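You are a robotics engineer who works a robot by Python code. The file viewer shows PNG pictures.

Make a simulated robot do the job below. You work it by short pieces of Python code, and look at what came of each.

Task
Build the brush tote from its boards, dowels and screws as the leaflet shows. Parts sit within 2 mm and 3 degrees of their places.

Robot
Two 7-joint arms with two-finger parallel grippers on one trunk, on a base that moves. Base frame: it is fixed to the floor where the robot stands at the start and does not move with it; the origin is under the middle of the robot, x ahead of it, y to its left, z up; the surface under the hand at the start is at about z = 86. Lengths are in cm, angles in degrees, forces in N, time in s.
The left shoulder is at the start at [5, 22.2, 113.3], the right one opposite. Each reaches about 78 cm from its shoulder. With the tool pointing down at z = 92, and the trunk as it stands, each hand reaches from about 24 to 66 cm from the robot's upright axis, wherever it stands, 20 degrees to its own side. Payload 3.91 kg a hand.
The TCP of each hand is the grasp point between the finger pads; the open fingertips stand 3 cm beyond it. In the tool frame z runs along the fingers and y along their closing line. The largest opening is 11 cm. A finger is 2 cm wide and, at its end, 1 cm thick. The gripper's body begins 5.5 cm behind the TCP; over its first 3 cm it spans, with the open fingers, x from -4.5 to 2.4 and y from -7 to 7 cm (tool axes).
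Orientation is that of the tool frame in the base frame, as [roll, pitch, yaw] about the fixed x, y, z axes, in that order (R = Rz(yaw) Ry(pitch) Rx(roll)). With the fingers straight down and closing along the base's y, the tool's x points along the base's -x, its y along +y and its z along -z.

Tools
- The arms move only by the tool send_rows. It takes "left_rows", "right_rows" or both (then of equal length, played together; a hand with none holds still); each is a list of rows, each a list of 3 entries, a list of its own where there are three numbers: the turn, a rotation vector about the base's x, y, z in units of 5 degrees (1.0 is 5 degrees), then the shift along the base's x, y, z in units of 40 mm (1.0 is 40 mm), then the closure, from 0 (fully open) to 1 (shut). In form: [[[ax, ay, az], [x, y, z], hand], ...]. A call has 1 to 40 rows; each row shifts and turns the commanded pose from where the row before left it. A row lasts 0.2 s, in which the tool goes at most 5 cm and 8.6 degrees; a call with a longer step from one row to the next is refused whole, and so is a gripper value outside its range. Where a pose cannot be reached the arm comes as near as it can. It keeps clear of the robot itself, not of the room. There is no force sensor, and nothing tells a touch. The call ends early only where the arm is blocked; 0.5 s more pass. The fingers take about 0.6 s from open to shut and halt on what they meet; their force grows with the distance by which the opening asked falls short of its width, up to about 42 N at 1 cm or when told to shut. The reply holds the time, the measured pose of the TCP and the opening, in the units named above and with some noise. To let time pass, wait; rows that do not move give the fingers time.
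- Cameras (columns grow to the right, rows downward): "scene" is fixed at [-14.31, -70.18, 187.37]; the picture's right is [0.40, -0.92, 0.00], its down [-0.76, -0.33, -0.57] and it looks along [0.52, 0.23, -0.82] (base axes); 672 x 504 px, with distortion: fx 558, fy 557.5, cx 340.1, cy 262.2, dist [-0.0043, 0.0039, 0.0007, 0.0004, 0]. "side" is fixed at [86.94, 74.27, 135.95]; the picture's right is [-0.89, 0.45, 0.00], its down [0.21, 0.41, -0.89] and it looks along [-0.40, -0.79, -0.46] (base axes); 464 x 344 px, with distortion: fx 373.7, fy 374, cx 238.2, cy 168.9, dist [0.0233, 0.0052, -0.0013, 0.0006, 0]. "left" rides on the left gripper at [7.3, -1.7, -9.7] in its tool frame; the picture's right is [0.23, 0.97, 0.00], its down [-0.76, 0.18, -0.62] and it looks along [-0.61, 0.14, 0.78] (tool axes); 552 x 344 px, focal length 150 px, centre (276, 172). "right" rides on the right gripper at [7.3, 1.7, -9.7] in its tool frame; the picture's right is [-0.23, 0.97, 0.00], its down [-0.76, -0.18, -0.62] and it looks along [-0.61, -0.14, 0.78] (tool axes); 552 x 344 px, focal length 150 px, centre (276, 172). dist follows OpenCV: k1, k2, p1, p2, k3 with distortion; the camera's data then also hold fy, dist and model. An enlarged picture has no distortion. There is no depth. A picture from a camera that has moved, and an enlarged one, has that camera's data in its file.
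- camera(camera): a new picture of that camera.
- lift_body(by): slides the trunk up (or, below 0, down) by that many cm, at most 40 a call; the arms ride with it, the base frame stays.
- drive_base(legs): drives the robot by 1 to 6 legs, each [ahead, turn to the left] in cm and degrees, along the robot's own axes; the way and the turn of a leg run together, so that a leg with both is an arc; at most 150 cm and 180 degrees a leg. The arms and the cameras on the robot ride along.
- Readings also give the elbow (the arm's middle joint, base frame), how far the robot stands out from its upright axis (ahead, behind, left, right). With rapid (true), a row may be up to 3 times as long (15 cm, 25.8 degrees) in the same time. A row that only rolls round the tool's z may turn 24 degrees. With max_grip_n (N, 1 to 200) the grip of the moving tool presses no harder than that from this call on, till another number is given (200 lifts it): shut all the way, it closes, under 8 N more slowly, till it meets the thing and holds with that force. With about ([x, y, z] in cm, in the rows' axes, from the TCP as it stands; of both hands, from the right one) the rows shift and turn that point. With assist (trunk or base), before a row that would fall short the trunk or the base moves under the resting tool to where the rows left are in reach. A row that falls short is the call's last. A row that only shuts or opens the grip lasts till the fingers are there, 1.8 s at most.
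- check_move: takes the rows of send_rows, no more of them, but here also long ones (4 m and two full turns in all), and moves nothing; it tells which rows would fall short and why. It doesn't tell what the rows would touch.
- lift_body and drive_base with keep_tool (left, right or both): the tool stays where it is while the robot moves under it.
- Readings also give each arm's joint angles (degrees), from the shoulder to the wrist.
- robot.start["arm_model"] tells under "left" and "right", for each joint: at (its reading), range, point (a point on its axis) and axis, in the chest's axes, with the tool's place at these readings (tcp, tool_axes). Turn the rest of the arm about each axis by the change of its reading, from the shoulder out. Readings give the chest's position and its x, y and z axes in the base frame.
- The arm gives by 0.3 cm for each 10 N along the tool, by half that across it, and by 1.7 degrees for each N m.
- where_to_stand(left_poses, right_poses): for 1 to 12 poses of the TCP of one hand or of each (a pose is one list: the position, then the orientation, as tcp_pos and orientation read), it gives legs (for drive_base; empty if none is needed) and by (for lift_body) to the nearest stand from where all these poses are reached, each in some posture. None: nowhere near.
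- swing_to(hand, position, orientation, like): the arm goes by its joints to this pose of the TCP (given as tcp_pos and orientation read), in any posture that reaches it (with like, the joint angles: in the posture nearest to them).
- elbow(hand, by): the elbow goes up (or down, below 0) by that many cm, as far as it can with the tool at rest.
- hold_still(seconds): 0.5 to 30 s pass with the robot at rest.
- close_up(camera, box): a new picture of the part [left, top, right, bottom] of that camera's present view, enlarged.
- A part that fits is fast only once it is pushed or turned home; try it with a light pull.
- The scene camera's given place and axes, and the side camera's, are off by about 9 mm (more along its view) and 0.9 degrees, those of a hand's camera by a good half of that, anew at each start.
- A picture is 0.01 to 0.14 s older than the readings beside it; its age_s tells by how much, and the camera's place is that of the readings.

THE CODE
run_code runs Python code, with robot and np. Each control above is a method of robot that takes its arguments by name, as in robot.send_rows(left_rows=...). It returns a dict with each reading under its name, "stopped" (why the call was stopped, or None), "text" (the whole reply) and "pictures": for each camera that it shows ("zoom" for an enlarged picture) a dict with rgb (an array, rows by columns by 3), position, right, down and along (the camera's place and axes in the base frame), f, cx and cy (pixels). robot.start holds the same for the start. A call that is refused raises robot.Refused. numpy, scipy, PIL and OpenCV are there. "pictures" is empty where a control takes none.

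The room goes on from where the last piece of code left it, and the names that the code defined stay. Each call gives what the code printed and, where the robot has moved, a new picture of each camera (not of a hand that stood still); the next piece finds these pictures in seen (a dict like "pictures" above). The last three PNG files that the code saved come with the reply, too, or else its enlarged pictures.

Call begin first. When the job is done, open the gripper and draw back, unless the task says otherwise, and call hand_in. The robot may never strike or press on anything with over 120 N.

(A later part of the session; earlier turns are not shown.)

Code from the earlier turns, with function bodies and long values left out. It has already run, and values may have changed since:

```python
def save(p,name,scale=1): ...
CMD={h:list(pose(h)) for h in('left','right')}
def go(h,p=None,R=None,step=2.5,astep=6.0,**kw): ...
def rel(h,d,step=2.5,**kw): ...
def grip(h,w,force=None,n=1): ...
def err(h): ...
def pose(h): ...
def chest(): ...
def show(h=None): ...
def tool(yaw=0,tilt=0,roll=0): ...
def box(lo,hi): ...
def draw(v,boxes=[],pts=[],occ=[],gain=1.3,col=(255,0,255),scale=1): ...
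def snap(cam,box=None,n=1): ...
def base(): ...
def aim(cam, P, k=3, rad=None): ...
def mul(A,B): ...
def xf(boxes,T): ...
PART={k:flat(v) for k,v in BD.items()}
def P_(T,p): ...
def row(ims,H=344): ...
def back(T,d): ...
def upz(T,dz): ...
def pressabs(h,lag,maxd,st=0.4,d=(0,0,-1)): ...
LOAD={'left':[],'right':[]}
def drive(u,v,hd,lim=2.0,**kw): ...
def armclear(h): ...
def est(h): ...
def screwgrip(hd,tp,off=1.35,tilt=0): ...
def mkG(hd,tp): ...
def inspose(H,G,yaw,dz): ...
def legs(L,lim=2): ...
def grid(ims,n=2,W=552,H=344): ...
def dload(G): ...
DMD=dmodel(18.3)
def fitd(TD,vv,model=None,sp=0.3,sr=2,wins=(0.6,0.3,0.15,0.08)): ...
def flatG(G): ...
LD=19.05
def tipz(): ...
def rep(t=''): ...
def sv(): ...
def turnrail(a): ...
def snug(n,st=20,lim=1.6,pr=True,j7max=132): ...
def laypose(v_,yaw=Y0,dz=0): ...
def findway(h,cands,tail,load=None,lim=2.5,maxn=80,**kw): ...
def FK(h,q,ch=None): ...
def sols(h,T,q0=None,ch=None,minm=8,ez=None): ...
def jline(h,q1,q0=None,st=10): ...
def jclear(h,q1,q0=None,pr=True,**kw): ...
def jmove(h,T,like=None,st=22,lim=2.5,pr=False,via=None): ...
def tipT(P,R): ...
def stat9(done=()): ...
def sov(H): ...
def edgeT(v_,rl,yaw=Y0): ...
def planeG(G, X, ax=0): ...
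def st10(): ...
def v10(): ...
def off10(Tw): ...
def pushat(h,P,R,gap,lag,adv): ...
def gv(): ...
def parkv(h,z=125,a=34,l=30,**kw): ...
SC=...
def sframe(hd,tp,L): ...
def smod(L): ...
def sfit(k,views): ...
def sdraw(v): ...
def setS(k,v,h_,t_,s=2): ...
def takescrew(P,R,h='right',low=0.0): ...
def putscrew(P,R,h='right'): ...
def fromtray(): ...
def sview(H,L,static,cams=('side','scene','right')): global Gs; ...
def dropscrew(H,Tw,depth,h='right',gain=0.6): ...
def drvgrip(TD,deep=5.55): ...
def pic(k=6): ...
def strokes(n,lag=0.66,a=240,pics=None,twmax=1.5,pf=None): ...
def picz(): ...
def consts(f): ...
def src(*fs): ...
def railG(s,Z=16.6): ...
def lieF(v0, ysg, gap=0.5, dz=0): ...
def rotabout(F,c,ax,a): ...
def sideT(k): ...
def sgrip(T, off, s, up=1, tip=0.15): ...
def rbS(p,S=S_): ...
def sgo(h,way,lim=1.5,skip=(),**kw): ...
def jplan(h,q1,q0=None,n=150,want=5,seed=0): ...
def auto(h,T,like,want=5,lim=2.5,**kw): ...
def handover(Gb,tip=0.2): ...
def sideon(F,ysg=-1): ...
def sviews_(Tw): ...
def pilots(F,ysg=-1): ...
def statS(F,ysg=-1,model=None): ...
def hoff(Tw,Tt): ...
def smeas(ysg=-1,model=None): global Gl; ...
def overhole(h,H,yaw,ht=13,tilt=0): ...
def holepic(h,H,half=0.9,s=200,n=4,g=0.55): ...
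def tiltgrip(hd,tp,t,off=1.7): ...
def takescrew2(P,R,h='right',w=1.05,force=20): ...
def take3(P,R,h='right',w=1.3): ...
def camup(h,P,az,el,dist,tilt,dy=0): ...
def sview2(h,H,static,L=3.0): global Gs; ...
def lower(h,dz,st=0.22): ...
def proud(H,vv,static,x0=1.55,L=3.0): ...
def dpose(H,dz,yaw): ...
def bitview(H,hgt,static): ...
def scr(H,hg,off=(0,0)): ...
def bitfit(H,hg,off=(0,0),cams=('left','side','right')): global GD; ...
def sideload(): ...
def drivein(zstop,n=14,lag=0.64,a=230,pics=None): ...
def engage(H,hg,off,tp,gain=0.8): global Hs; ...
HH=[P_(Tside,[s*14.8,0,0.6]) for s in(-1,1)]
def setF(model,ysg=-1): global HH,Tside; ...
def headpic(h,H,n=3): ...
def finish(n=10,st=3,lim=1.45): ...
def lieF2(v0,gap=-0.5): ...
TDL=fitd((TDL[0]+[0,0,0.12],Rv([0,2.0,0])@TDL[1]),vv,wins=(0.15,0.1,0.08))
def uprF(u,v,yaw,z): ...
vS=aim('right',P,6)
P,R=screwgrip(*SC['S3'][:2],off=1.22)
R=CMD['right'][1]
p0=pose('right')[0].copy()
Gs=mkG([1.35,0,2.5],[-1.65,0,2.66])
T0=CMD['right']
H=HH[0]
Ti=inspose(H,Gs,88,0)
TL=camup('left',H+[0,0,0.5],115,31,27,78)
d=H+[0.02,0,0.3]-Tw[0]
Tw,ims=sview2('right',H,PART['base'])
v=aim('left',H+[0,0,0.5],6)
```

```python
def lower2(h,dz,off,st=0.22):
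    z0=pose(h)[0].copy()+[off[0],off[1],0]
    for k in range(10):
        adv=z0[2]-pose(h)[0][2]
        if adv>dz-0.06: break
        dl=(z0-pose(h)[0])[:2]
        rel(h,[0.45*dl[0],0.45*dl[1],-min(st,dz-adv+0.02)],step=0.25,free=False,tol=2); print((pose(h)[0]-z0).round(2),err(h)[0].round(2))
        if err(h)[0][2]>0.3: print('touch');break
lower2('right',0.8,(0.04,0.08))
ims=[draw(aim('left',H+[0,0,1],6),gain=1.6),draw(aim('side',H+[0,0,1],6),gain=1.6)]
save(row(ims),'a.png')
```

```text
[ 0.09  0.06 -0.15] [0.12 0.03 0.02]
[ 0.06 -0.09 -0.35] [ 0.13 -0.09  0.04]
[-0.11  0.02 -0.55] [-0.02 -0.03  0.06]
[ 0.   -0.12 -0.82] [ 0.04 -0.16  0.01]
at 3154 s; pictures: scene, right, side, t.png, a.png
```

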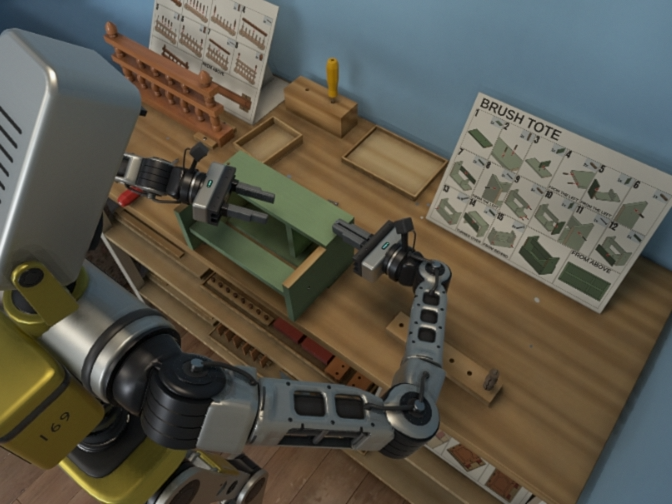

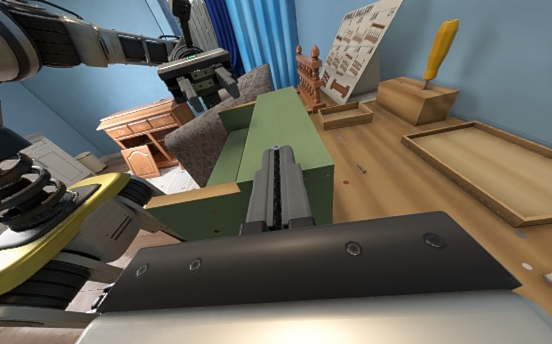

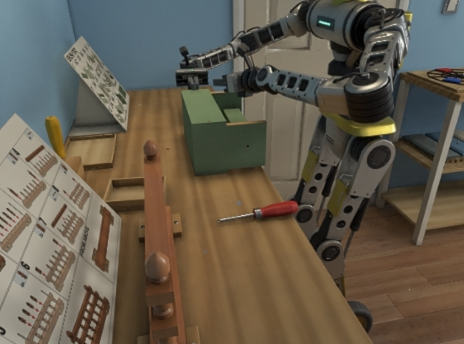

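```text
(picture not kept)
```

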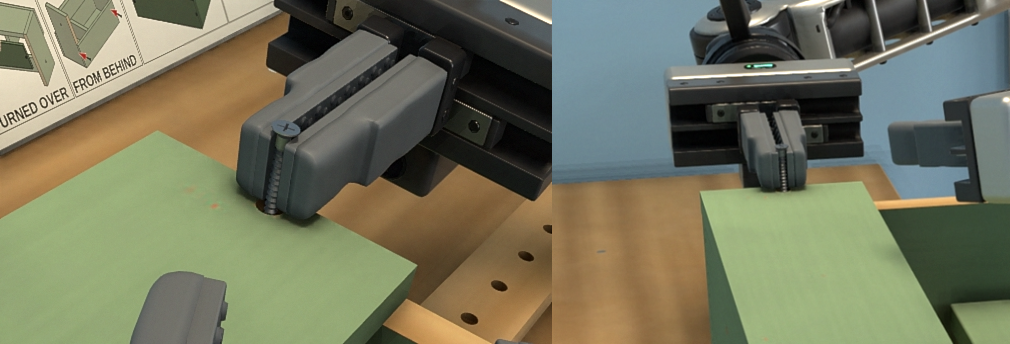

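```python
print(grip('right',0.65,n=3),grip('right',1.05,n=3)); im0=draw(aim('left',H+[0,0,1],6),gain=1.6)
rel('right',[0,0,0.15],free=False); grip('right',2.0); go('right',*upz(back(CMD['right'],3),0.6),step=1); go('right',*upz(back(CMD['right'],5),3),step=1.5)
vv=[aim(c,H+[0,0,0.8],6) for c in ('left','right','scene','side')]
x0_,ims=proud(H,vv,PART['base']); save(grid([im0]+ims[:3]),'a.png')
```

```text
0.73 1.03
 proud 1.53 head offset [-0.02 -0.02] 963 0.008
at 3159 s; pictures: scene, right, side, t.png, a.png
```

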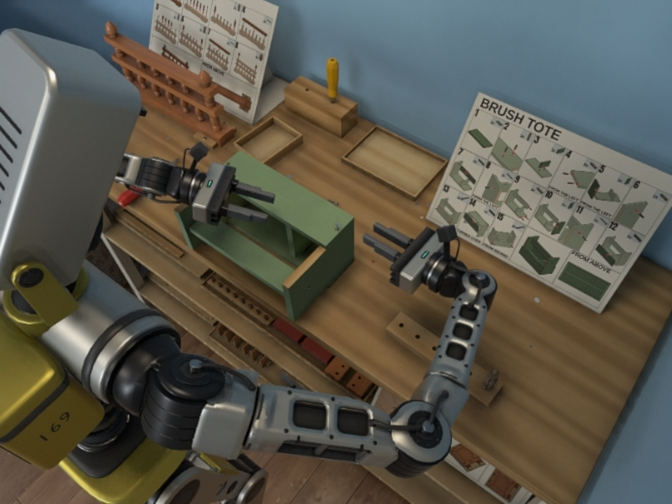

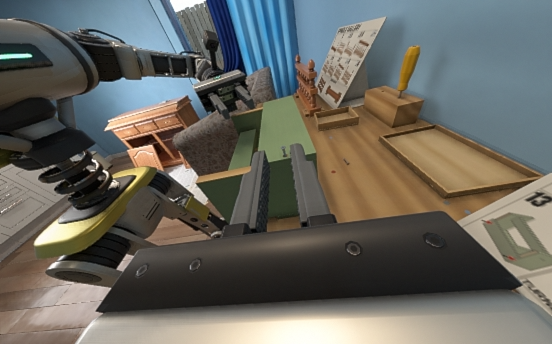

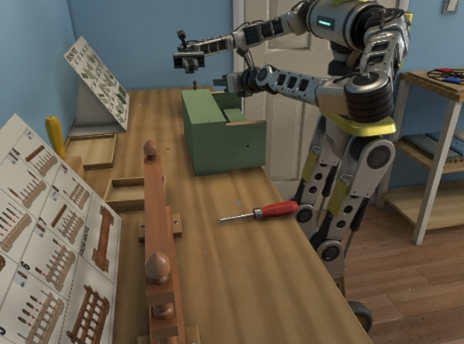

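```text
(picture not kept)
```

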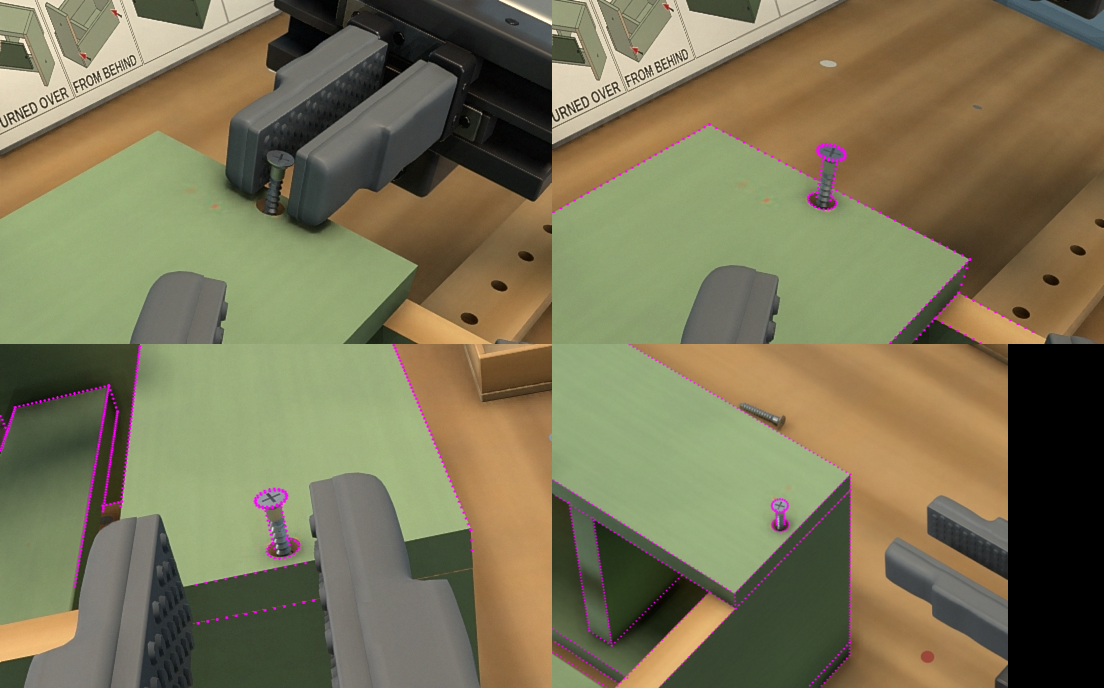

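```python
PART['screw']=[box(HH[0]-[0.5,0.5,0],HH[0]+[0.5,0.5,1.7])]
sgo('right',[upz(back(CMD['right'],2),6),(np.array([48,-42,119.]),tool(55,45,180))])
TL=overhole('left',HH[1],-90,11,3)
sgo('left',[upz(back(CMD['left'],4),5),(np.array([46,0,117.]),tool(-35,40,180)),upz(TL,9),TL],lim=2)
save(holepic('left',HH[1]),'b.png',1.2)
sgo('left',[upz(TL,10),(np.array([46,0,117.]),tool(-35,40,180))])
legs([[0,-28-base()[2]]]); grip('left',1.3)
P,R=screwgrip(*SC['S4'][:2],off=1.2)
sgo('left',[(np.array([62,-14,115.]),tool(-75,10,180)),tipT(P+[0,0,17],R),tipT(P+[0,0,3],R)]); print(armclear('left'))
vS=aim('left',P,6); save(sdraw(vS),'a.png',2)
```

```text
right [ 48.06 -42.04 119.14] err [ 0.05 -0.04  0.11] [-0.   0.1 -0.2] w 2.03 q [ 91  75 -70 112 -69  66 -17]
left [ 52.28   6.9  102.36] err [ 0.04  0.08 -0.08] [-0.   0.1  0.2] w 4.05 q [  99   49 -104   92  -82   81  -48]
left cam-hole [ 0.08  0.09 10.91]
left [ 46.04   0.13 117.01] err [0.03 0.1  0.01] [-0.   0.   0.2] w 4.05 q [114  68 -95 129 -92  63  31]
(np.float64(12.645038138947108), 'base')
base [  3.4 -17.5 -27.3]
left [ 68.46 -16.37  91.9 ] err [-0.04 -0.01 -0.07] [ 0.1  0.  -0.2] w 1.24 q [  84   36 -104   55  -84   73  -39]
(np.float64(7.2), 'base')
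at 3177 s; pictures: scene, right, left, side, b.png, t.png, a.png
```

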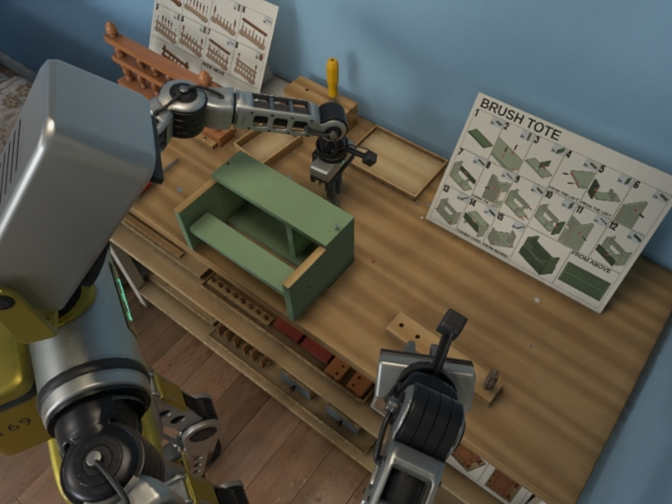

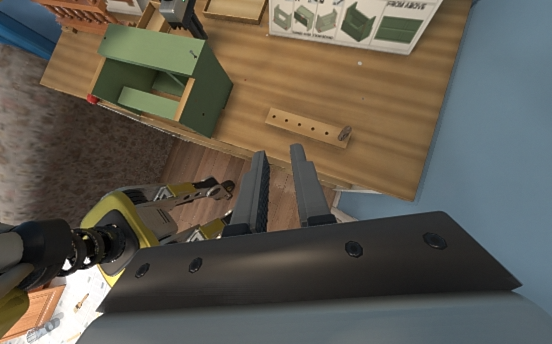

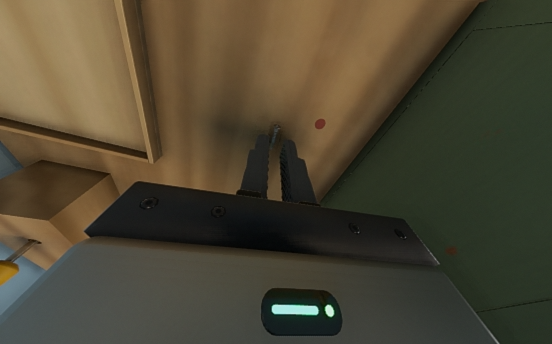

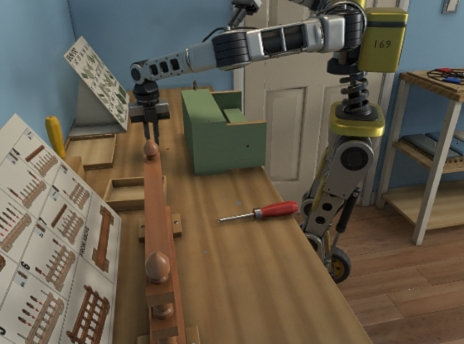

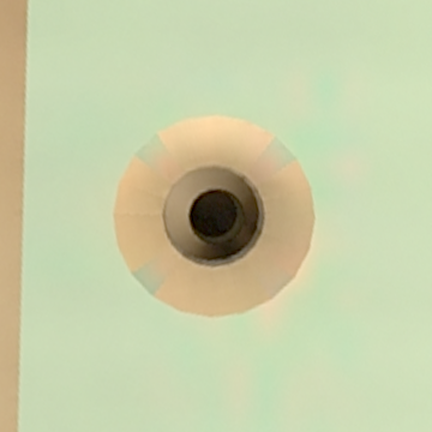

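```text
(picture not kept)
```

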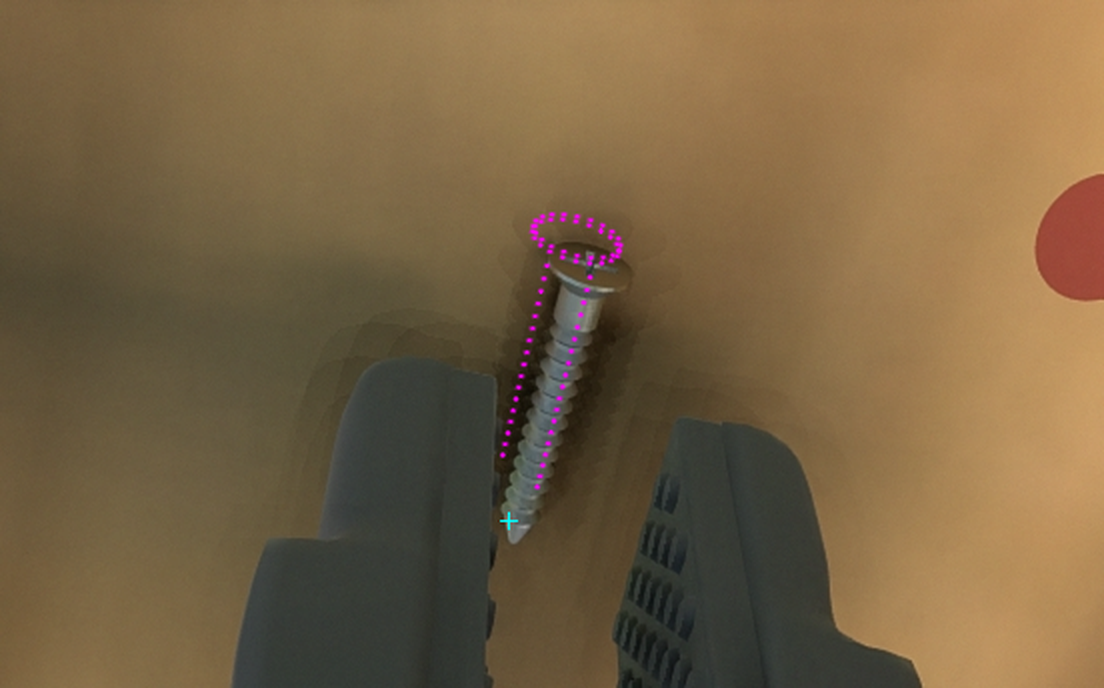

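```python
setS('S4',vS,(590,266),(513,544))
P,R=screwgrip(*SC['S4'][:2],off=1.2)
ims=take3(P,R,'left')
Gs=mkG([1.38,0,2.45],[-1.62,0,2.62]); v=aim('left',P_(est('left'),[0,0,3]),6)
ims.append(draw(v,xf(smod(3.0),mul(est('left'),Gs)),gain=1.5))
save(grid(ims),'a.png')
```

```text
S4 [ 68.44 -17.32  86.4 ] [ 68.25 -14.33  86.19] 3.01
 (adv,lag) 0.18,0.15 0.52,0.01 0.58,0.15 0.87,0.06 0.72,0.41
floor [ 0.09 -0.11  0.11]
left [ 68.45 -16.25  89.13] err [ 0.08 -0.11  0.18] [-0.  -0.  -0.2] w 1.24 q [  82   35 -106   53  -82   69  -41]
w 0.3 0.3
at 3186 s; pictures: scene, left, side, t.png, a.png
```

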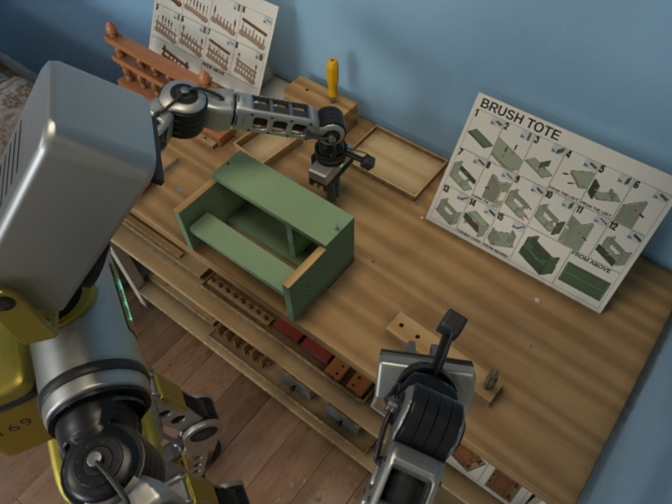

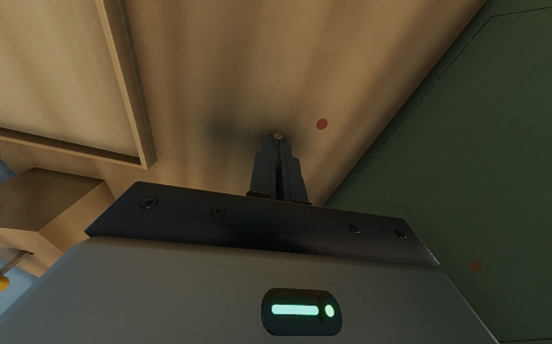

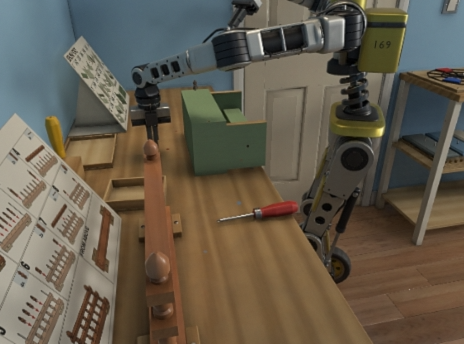

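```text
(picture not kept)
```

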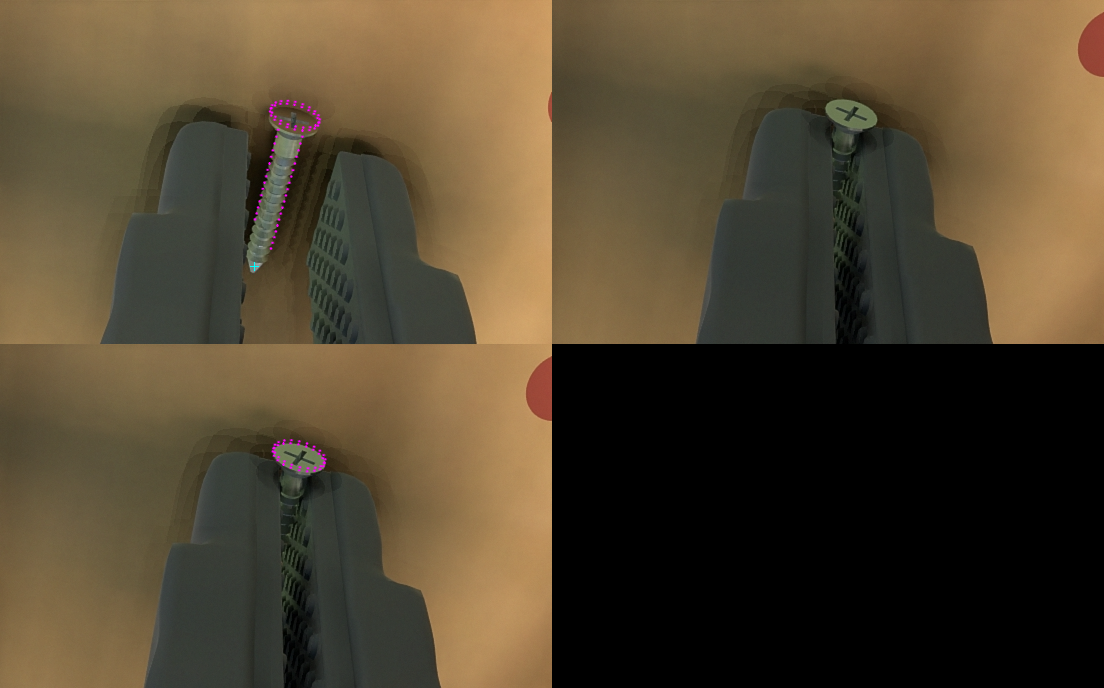

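```python
del SC['S4']
T0=CMD['left']; sgo('left',[upz(T0,17),(np.array([58,-15,117.]),tool(-85,20,180))])
legs([[0,0-base()[2]]])
H=HH[1]; Ti=inspose(H,Gs,-88,0)
sgo('left',[(np.array([54,6,115.]),tool(-80,55,180)),upz(Ti,8),upz(Ti,2)],step=2); print(armclear('left'))
TR=camup('right',H+[0,0,0.5],-117,31,27,78)
sgo('right',[upz(back(TR,6),8),upz(back(TR,3),3),TR],lim=2); print(armclear('right'))
Tw,ims=sview2('left',H,PART['base'])
d=H+[0,0,0.28]-Tw[0]; rel('left',d,step=0.6,free=False); show('left')
Tw,ims=sview2('left',H,PART['base']); 
v=aim('right',H+[0,0,0.5],6); ims[1]=draw(v,pts=[H,Tw[0]],gain=1.6,scale=2)[170:514,276:828]
save(grid(ims[:4]),'a.png')
```

```text
left [ 57.78 -15.07 117.19] err [-0.18 -0.06  0.16] [-0.2 -0.1  0. ] w 0.3 q [111  63 -93  98 -71  85 -21]
(np.float64(12.607519367263684), 'base')
base [  3.4 -17.7   0.1]
left [ 53.75   3.16 105.03] err [-0.02  0.07 -0.09] [0.1 0.  0. ] w 0.3 q [  62   54  -76   70  -12   72 -103]
(np.float64(7.2), 'rack')
right [ 45.25 -13.39 107.15] err [-0.03 -0.01  0.05] [0.1 0.1 0. ] w 2.03 q [  50   39  -70  122 -149   25   30]
(np.float64(5.4), 'base')
 joint n 1256 med 0.013 hand [ 0.13 -0.16 -0.1  -0.03  0.67 -0.16] grasp [-0.01  0.02 -0.03  0.01  0.27  0.  ]
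 tip-hole [ 0.06 -0.03  1.75] lean [0.7 0.2]
left [ 53.78   2.92 103.6 ] err [ 0.07 -0.2  -0.06] [0.1 0.  0.1] w 0.3 q [  60   53  -76   68  -12   73 -105]
 joint n 1282 med 0.013 hand [-0.02 -0.05 -0.03  0.    0.48 -0.14] grasp [-0.02 -0.   -0.01 -0.    0.08 -0.  ]
 tip-hole [-0.07 -0.06  0.37] lean [0.5 0.2]
at 3199 s; pictures: scene, right, left, side, t.png, a.png
```

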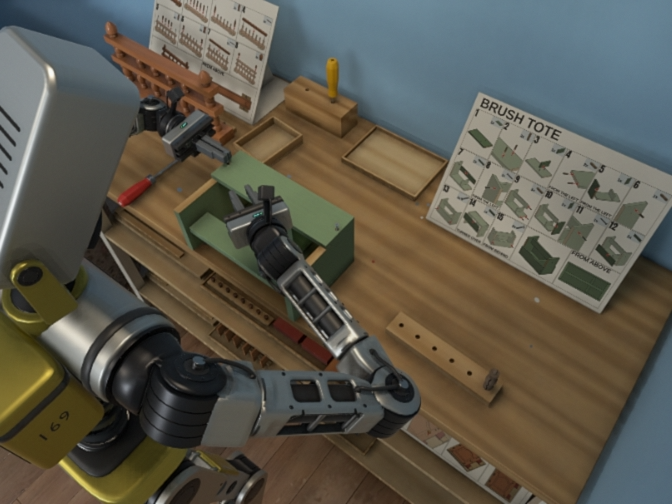

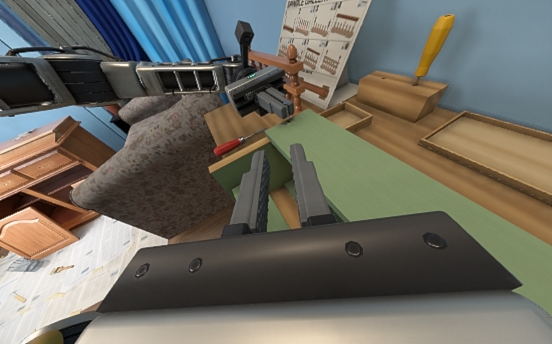

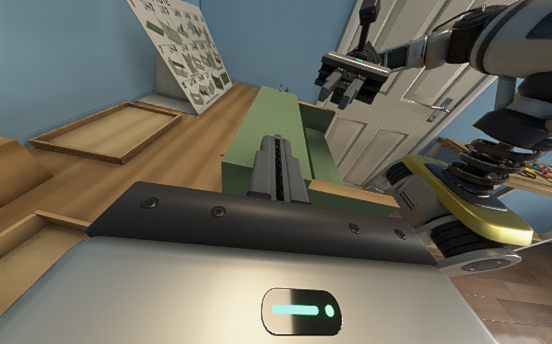

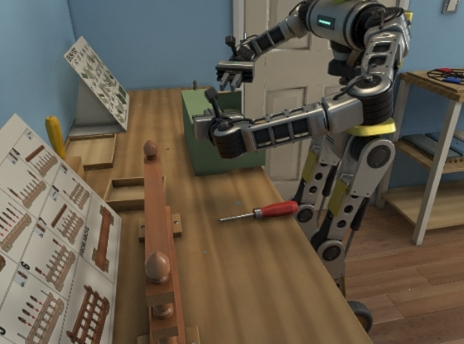

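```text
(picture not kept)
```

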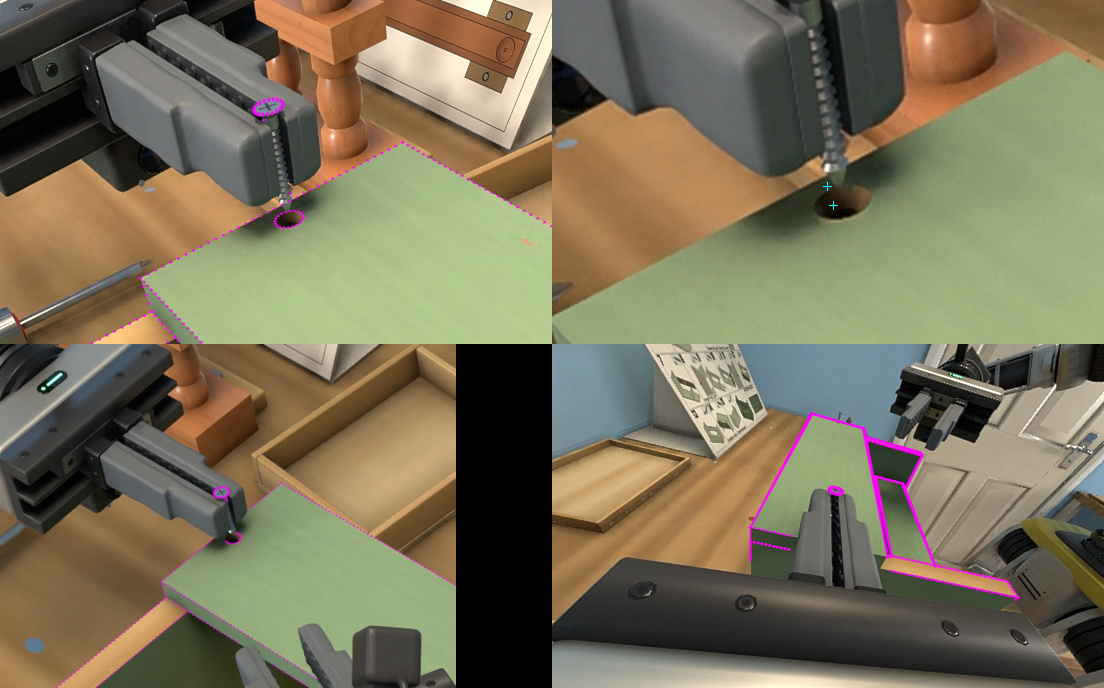

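```python
lower2('left',0.82,(0.02,0.06))
ims=[draw(aim('right',H+[0,0,1],6),gain=1.6),draw(aim('scene',H+[0,0,1],6),gain=1.6)]
save(row(ims),'a.png',1.3)
```

```text
[-0.15 -0.06 -0.2 ] [-0.07 -0.22 -0.04]
[ 0.02  0.09 -0.34] [ 0.03 -0.1   0.04]
[-0.14  0.02 -0.69] [-0.12 -0.13 -0.09]
[-0.11  0.2  -0.73] [-0.15  0.06  0.02]
[-0.04  0.06 -0.76] [-0.12  0.01  0.1 ]
[-0.04  0.06 -0.77] [-0.14  0.03  0.17]
at 3202 s; pictures: scene, left, side, t.png, a.png
```

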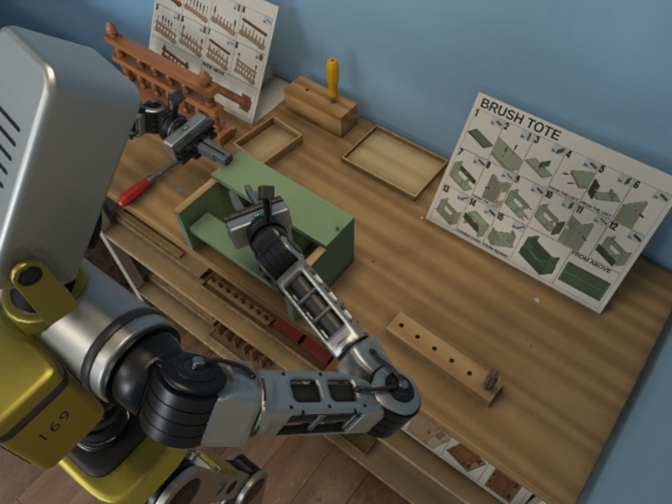

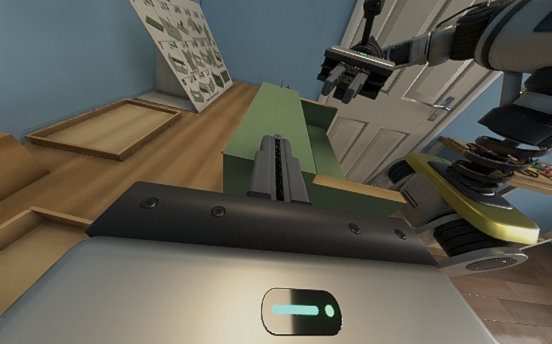

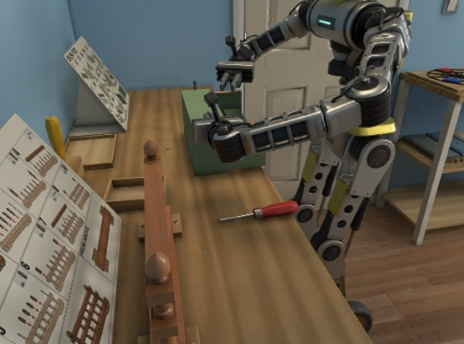

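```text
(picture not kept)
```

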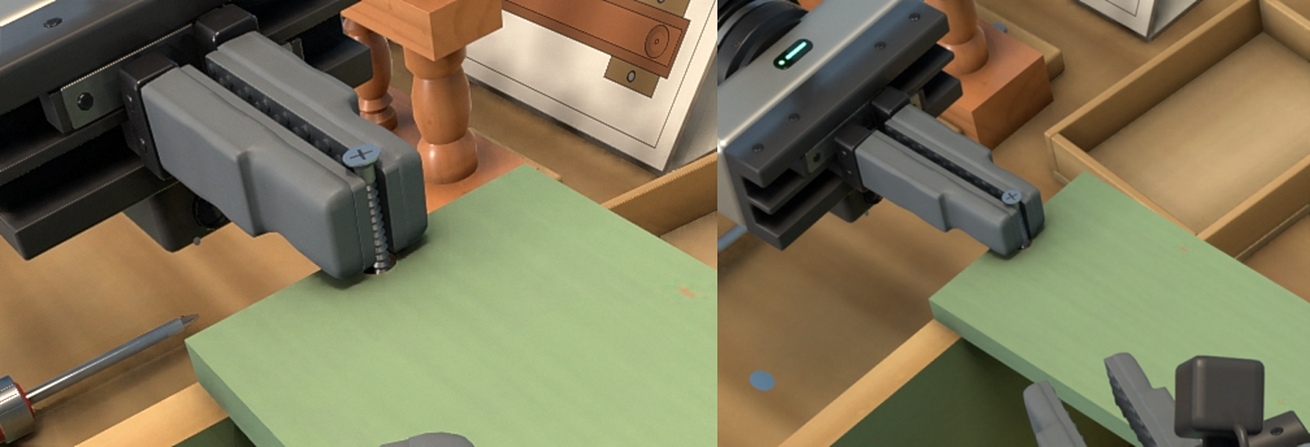

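```python
p0=pose('left')[0].copy()
rel('left',[-0.1,0.0,0.0],free=False); print((pose('left')[0]-p0).round(2),err('left')[0].round(2))
ims=[draw(aim('right',H+[0,0,1],6),gain=1.6,scale=2)[150:520,330:780],draw(aim('scene',H+[0,0,1],6),gain=1.6,scale=2)[150:520,250:700]]
save(row(ims,500),'a.png')
```

```text
[ 0.04 -0.02 -0.17] [-0.01  0.01  0.  ]
at 3202 s; pictures: scene, side, t.png, a.png
```

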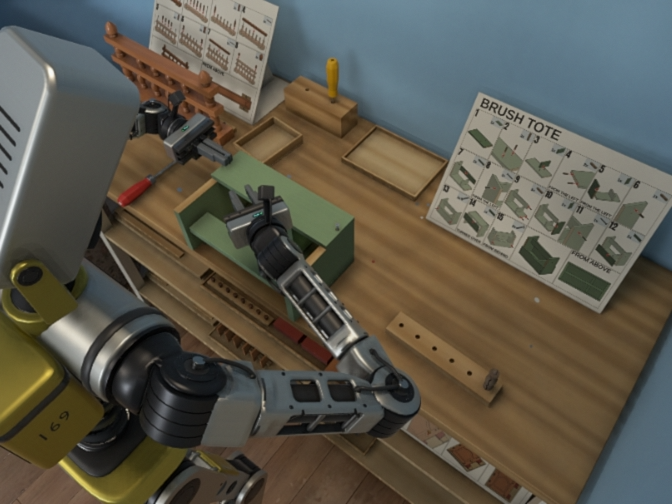

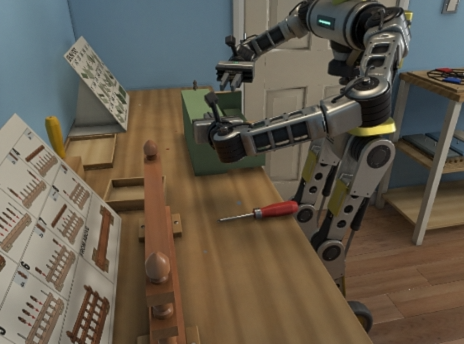

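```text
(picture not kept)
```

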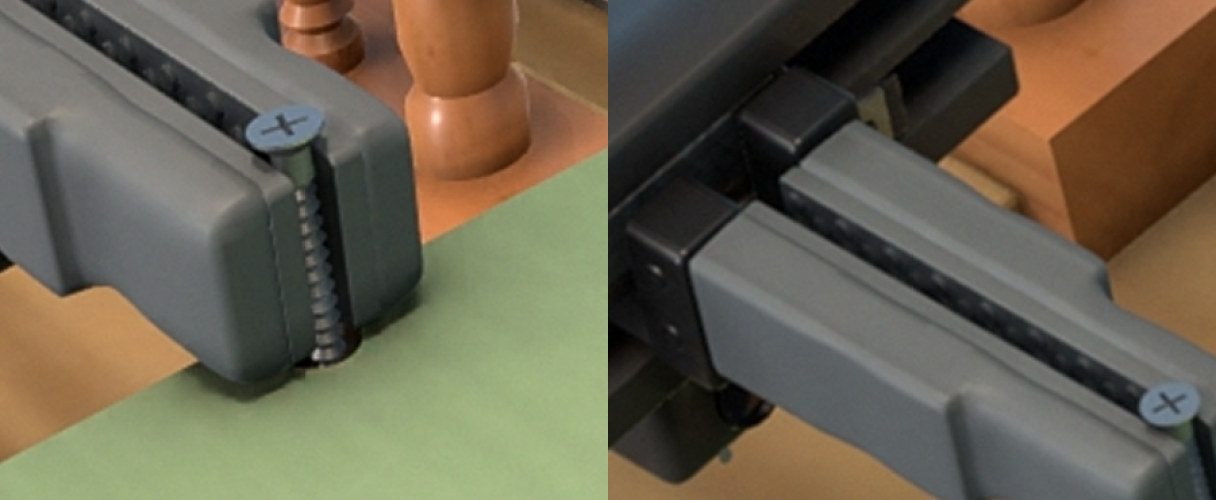

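```python
print(grip('left',0.65,n=3),grip('left',1.05,n=3)); im0=draw(aim('right',H+[0,0,1],6),gain=1.6)
rel('left',[0,0,0.2],free=False); grip('left',2.0); go('left',*upz(back(CMD['left'],3),0.6),step=1); go('left',*upz(back(CMD['left'],4),3),step=1.5)
vv=[aim(c,H+[0,0,0.8],6) for c in ('left','right','scene')]
x1_,ims=proud(H,vv,PART['base']); save(grid([im0]+ims),'a.png')
```

```text
0.8 1.22
 proud 1.52 head offset [ 0.01 -0.14] 448 0.008
at 3209 s; pictures: scene, left, side, t.png, a.png
```

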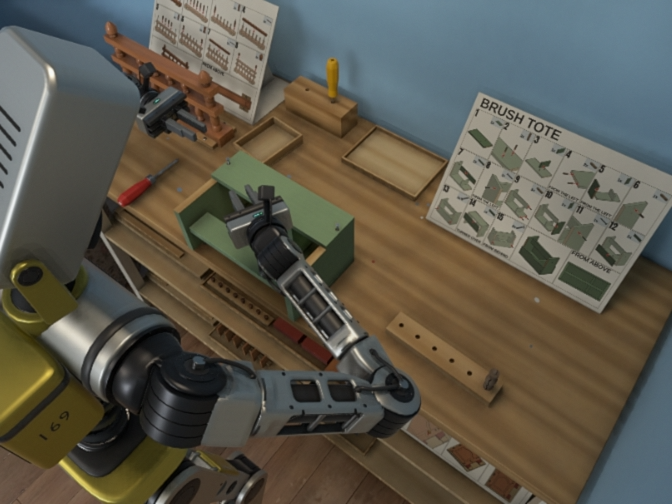

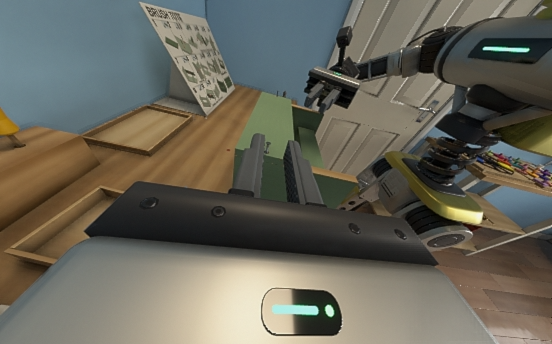

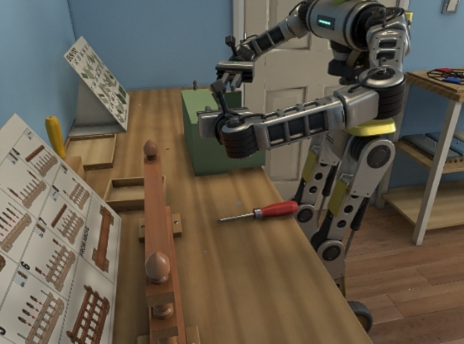

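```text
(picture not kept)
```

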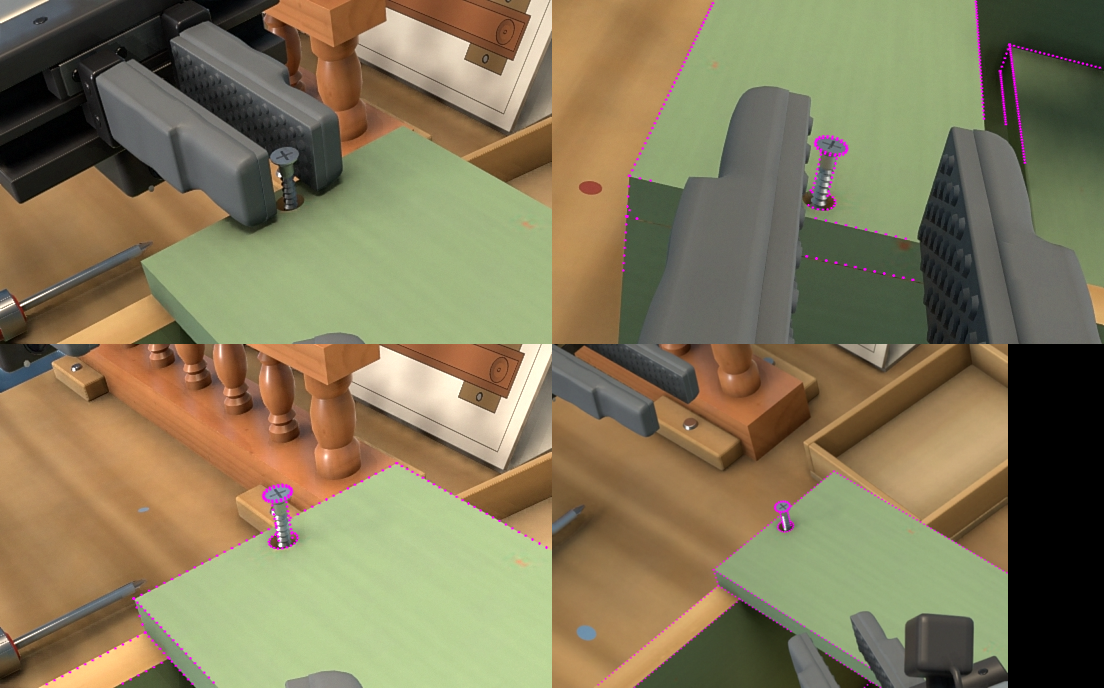

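```python
PART['screw']=[box(H_-[0.5,0.5,0],H_+[0.5,0.5,1.7]) for H_ in HH]
sgo('left',[upz(back(CMD['left'],1),8),(np.array([48,10,121.]),tool(-50,40,180))])
sgo('right',[upz(back(CMD['right'],4),7),(np.array([45,-32,121.]),tool(40,40,180))])
parkv('left',z=124); parkv('right',z=124,a=42,l=18)
grip('right',5.2)
drive(-13.6,11.5,37); show()
Tg=drvgrip(TDL)
auto('right',(np.array([38,24,104.]),Tg[1]),[24,22,-52,110,-56,-95,-108],want=5)
sgo('right',upz(back(Tg,4),6),skip=('drv',))
vv=[aim('side',P_(TDL,[0,0,9]),4),snap('right'),aim('right',P_(TDL,[0,0,9]),2)]
TDL=fitd(TDL,vv,wins=(0.2,0.12,0.08)); print(TDL[0],TDL[1][:,2])
save(grid([draw(v,xf(DMD,TDL),pts=[P_(TDL,[0,0,LD]),TDL[0]]) for v in vv[::2]]),'a.png')
```

```text
left [ 47.95   9.94 120.93] err [-0.04 -0.05 -0.06] [0.1 0.1 0.2] w 2.01 q [ 99  77 -74 109 -70  74 -14]
right [ 44.97 -32.09 120.99] err [-0.02 -0.06 -0.01] [ 0.1 -0.1 -0. ] w 2.03 q [ 90  58 -60 127 -92  78  30]
left [ 37.38  12.5  123.97] err [ 0.06  0.08 -0.03] [-0.1 -0.   0.1] w 2.01 q [120  69 -79 115 -67 115  52]
right [ 45.35 -35.47 123.98] err [-0.03  0.08 -0.02] [-0.2  0.2 -0. ] w 2.03 q [116  42 -83 100 -71 108  61]
base [-13.7  11.5  37. ] ([[0.0, -60.0], [-34.0, 0.0], [0.0, 97.0]], np.float64(17.3), 'rwall')
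left [ -4.71  55.64 123.99] err [0. 0. 0.] [0. 0. 0.] w 2.01 q [120  69 -79 115 -67 115  52]
right [ 30.71  22.06 123.92] err [0. 0. 0.] [0. 0. 0.] w 5.23 q [116  42 -83 100 -71 108  61]
plan [[20.0, 18.0, -44.0, 113.0, -59.0, -91.0, -113.0]] clear 5.4 margin 24
to [  20.   18.  -44.  113.  -59.  -91. -113.] margin 24 clear 5.4
right [ 37.97  24.   104.03] err [-0.02 -0.    0.02] [-0. -0. -0.] w 5.23 q [  19   17  -43  114  -59  -90 -114]
right [39.3  23.83 93.54] err [ 0.03 -0.07  0.06] [ 0.1 -0.  -0. ] w 5.23 q [ 14  18 -45  96 -64 -83 -94]
fitd [-0.01 -0.02  0.01  0.7   0.04] 164 0.011
[37.708 23.937 87.527] [ 0.999 -0.013 -0.045]
at 3247 s; pictures: scene, right, left, side, t.png, a.png
```

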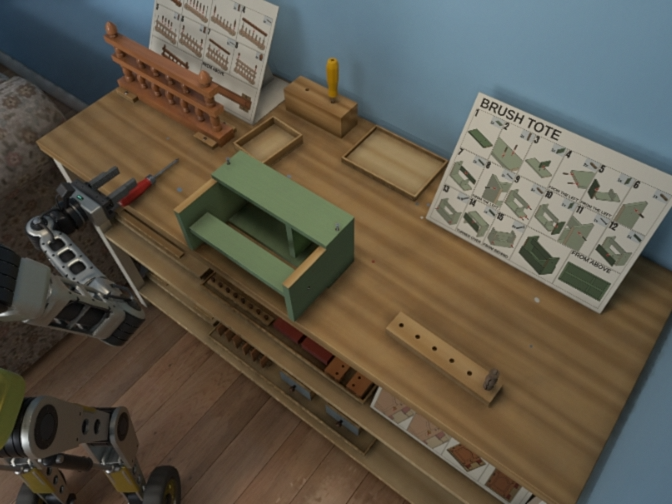

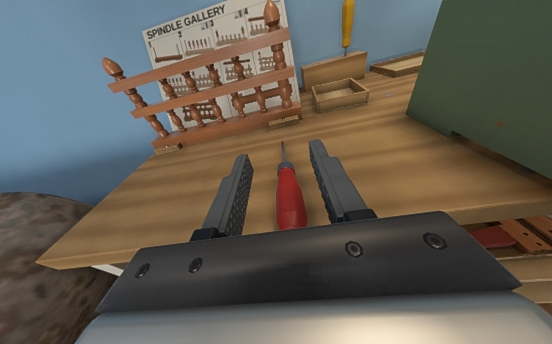

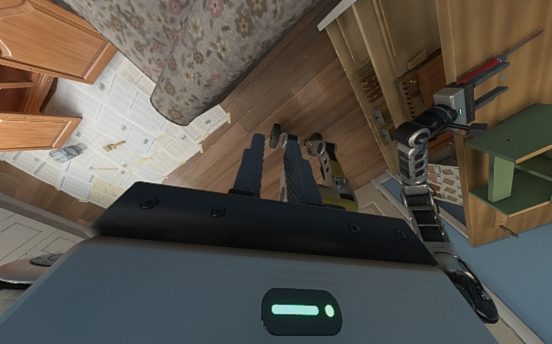

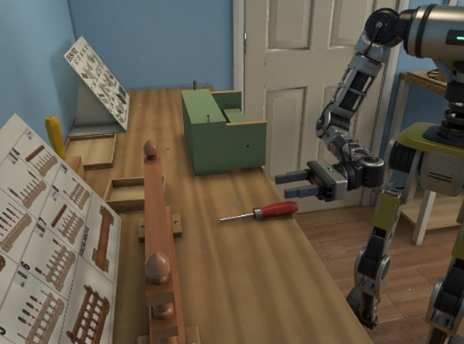

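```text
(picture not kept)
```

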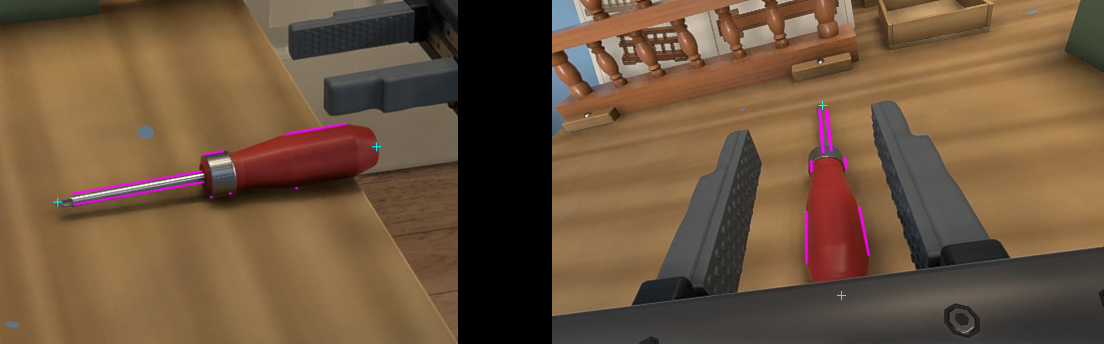

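```python
show('right'); show('left')
print(base(), chest())
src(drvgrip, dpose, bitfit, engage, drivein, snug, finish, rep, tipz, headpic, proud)
```

```text
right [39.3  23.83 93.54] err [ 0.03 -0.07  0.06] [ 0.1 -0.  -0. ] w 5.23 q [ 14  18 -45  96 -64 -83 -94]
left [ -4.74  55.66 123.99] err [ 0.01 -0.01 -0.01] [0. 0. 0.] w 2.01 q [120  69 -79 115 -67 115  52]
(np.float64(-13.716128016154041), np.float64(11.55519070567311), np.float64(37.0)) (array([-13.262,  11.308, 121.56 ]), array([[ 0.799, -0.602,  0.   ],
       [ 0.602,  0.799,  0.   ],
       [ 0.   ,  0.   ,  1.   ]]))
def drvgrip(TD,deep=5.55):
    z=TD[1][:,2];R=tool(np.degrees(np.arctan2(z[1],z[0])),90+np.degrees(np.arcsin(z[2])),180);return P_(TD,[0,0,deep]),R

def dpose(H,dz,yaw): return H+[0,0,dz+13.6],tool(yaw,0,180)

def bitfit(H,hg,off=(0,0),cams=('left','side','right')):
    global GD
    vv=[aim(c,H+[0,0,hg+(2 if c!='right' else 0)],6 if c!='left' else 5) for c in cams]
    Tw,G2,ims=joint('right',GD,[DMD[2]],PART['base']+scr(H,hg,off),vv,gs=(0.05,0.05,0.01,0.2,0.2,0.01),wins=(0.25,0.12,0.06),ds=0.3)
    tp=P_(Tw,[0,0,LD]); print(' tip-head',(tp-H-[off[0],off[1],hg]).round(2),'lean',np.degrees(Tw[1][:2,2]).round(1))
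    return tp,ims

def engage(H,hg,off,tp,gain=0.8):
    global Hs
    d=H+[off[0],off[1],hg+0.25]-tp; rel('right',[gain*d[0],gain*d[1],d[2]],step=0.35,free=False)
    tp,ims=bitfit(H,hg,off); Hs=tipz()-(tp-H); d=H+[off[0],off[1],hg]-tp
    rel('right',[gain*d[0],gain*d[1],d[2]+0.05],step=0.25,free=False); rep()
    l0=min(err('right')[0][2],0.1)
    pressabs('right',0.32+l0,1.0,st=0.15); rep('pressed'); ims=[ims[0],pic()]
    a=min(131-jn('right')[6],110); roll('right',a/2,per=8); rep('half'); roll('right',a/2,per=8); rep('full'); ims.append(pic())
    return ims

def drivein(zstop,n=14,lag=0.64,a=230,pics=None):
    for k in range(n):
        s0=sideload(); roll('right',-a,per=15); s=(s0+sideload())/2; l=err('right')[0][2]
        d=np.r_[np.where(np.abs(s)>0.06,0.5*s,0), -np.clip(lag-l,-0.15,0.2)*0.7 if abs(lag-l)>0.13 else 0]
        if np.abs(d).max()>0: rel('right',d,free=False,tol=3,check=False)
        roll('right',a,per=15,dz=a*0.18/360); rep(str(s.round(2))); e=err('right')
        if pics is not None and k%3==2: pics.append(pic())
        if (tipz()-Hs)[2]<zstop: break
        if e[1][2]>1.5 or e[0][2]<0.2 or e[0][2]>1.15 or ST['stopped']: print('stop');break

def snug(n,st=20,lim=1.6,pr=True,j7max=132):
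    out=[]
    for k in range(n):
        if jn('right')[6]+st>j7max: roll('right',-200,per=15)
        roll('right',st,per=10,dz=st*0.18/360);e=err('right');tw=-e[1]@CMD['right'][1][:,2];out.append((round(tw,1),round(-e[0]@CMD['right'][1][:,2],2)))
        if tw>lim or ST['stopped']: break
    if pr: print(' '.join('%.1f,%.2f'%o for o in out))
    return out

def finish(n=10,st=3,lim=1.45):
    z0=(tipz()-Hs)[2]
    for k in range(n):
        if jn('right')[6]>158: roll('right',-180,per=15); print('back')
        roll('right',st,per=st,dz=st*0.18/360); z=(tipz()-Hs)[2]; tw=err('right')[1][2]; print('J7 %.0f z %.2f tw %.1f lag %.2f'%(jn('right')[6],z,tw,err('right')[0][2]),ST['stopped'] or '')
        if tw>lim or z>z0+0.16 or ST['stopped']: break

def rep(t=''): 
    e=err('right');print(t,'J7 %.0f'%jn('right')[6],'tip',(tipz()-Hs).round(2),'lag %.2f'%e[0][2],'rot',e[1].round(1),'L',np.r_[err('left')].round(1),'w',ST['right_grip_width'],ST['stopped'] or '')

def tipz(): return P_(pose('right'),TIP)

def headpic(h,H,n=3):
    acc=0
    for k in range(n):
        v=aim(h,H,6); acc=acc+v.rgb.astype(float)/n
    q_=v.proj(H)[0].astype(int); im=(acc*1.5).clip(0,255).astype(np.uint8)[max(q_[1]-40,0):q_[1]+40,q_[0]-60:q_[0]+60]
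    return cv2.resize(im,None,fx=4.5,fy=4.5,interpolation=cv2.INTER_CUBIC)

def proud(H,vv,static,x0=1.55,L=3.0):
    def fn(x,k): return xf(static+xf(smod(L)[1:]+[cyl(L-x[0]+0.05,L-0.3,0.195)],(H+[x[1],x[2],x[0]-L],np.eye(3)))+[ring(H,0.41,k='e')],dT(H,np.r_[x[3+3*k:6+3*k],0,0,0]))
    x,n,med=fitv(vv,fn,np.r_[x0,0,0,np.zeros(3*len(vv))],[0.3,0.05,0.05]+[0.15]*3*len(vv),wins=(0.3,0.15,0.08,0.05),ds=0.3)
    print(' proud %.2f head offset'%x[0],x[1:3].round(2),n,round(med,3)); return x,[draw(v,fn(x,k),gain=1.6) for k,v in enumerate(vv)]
at 3247 s; pictures: none, as the robot has not moved
```

```python
Tg=drvgrip(TDL)
go('right',*upz(back(Tg,1.2),2)); go('right',*back(Tg,0.8),step=.8); go('right',*Tg,step=.4)
show('right')
```

```text
right [43.23 23.92 87.45] err [-0.02  0.05  0.14] [ 0.1  0.  -0. ] w 5.23 q [ 18  16 -45  79 -65 -76 -82]
at 3250 s; pictures: scene, right, side
```

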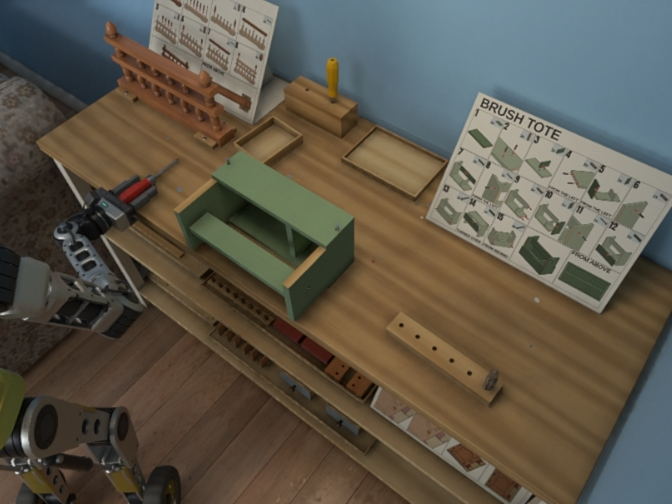

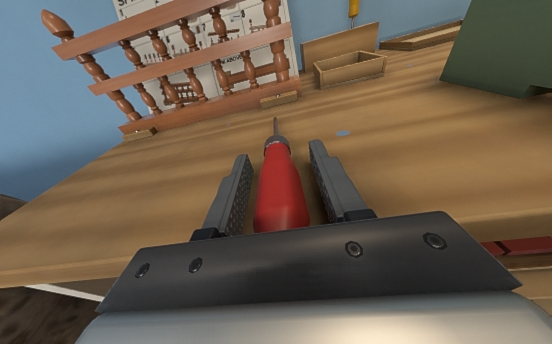

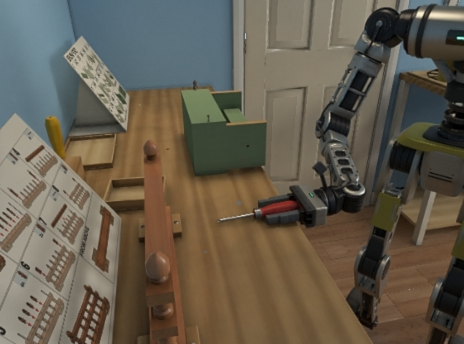

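```python
grip('right',3.6,n=2); grip('right',0,force=200,n=3); show('right')
PART.pop('drv',None)
GD=(np.array([0,0,-5.5]),np.eye(3)); LOAD['right']=dload(GD)
rel('right',[0,0,3],step=1,free=False); rel('right',[0,0,11]); show('right')
TIP=np.array([0,0,13.55])
```

```text
right [43.24 23.93 87.46] err [-0.01  0.05  0.15] [ 0.1 -0.1 -0. ] w 3.07 q [ 18  16 -45  79 -65 -76 -81]
right [ 43.12  23.83 101.34] err [-0.11 -0.04  0.03] [ 0.   0.1 -0. ] w 3.08 q [  22   20  -40  104  -55  -84 -107]
at 3255 s; pictures: scene, right, side
```

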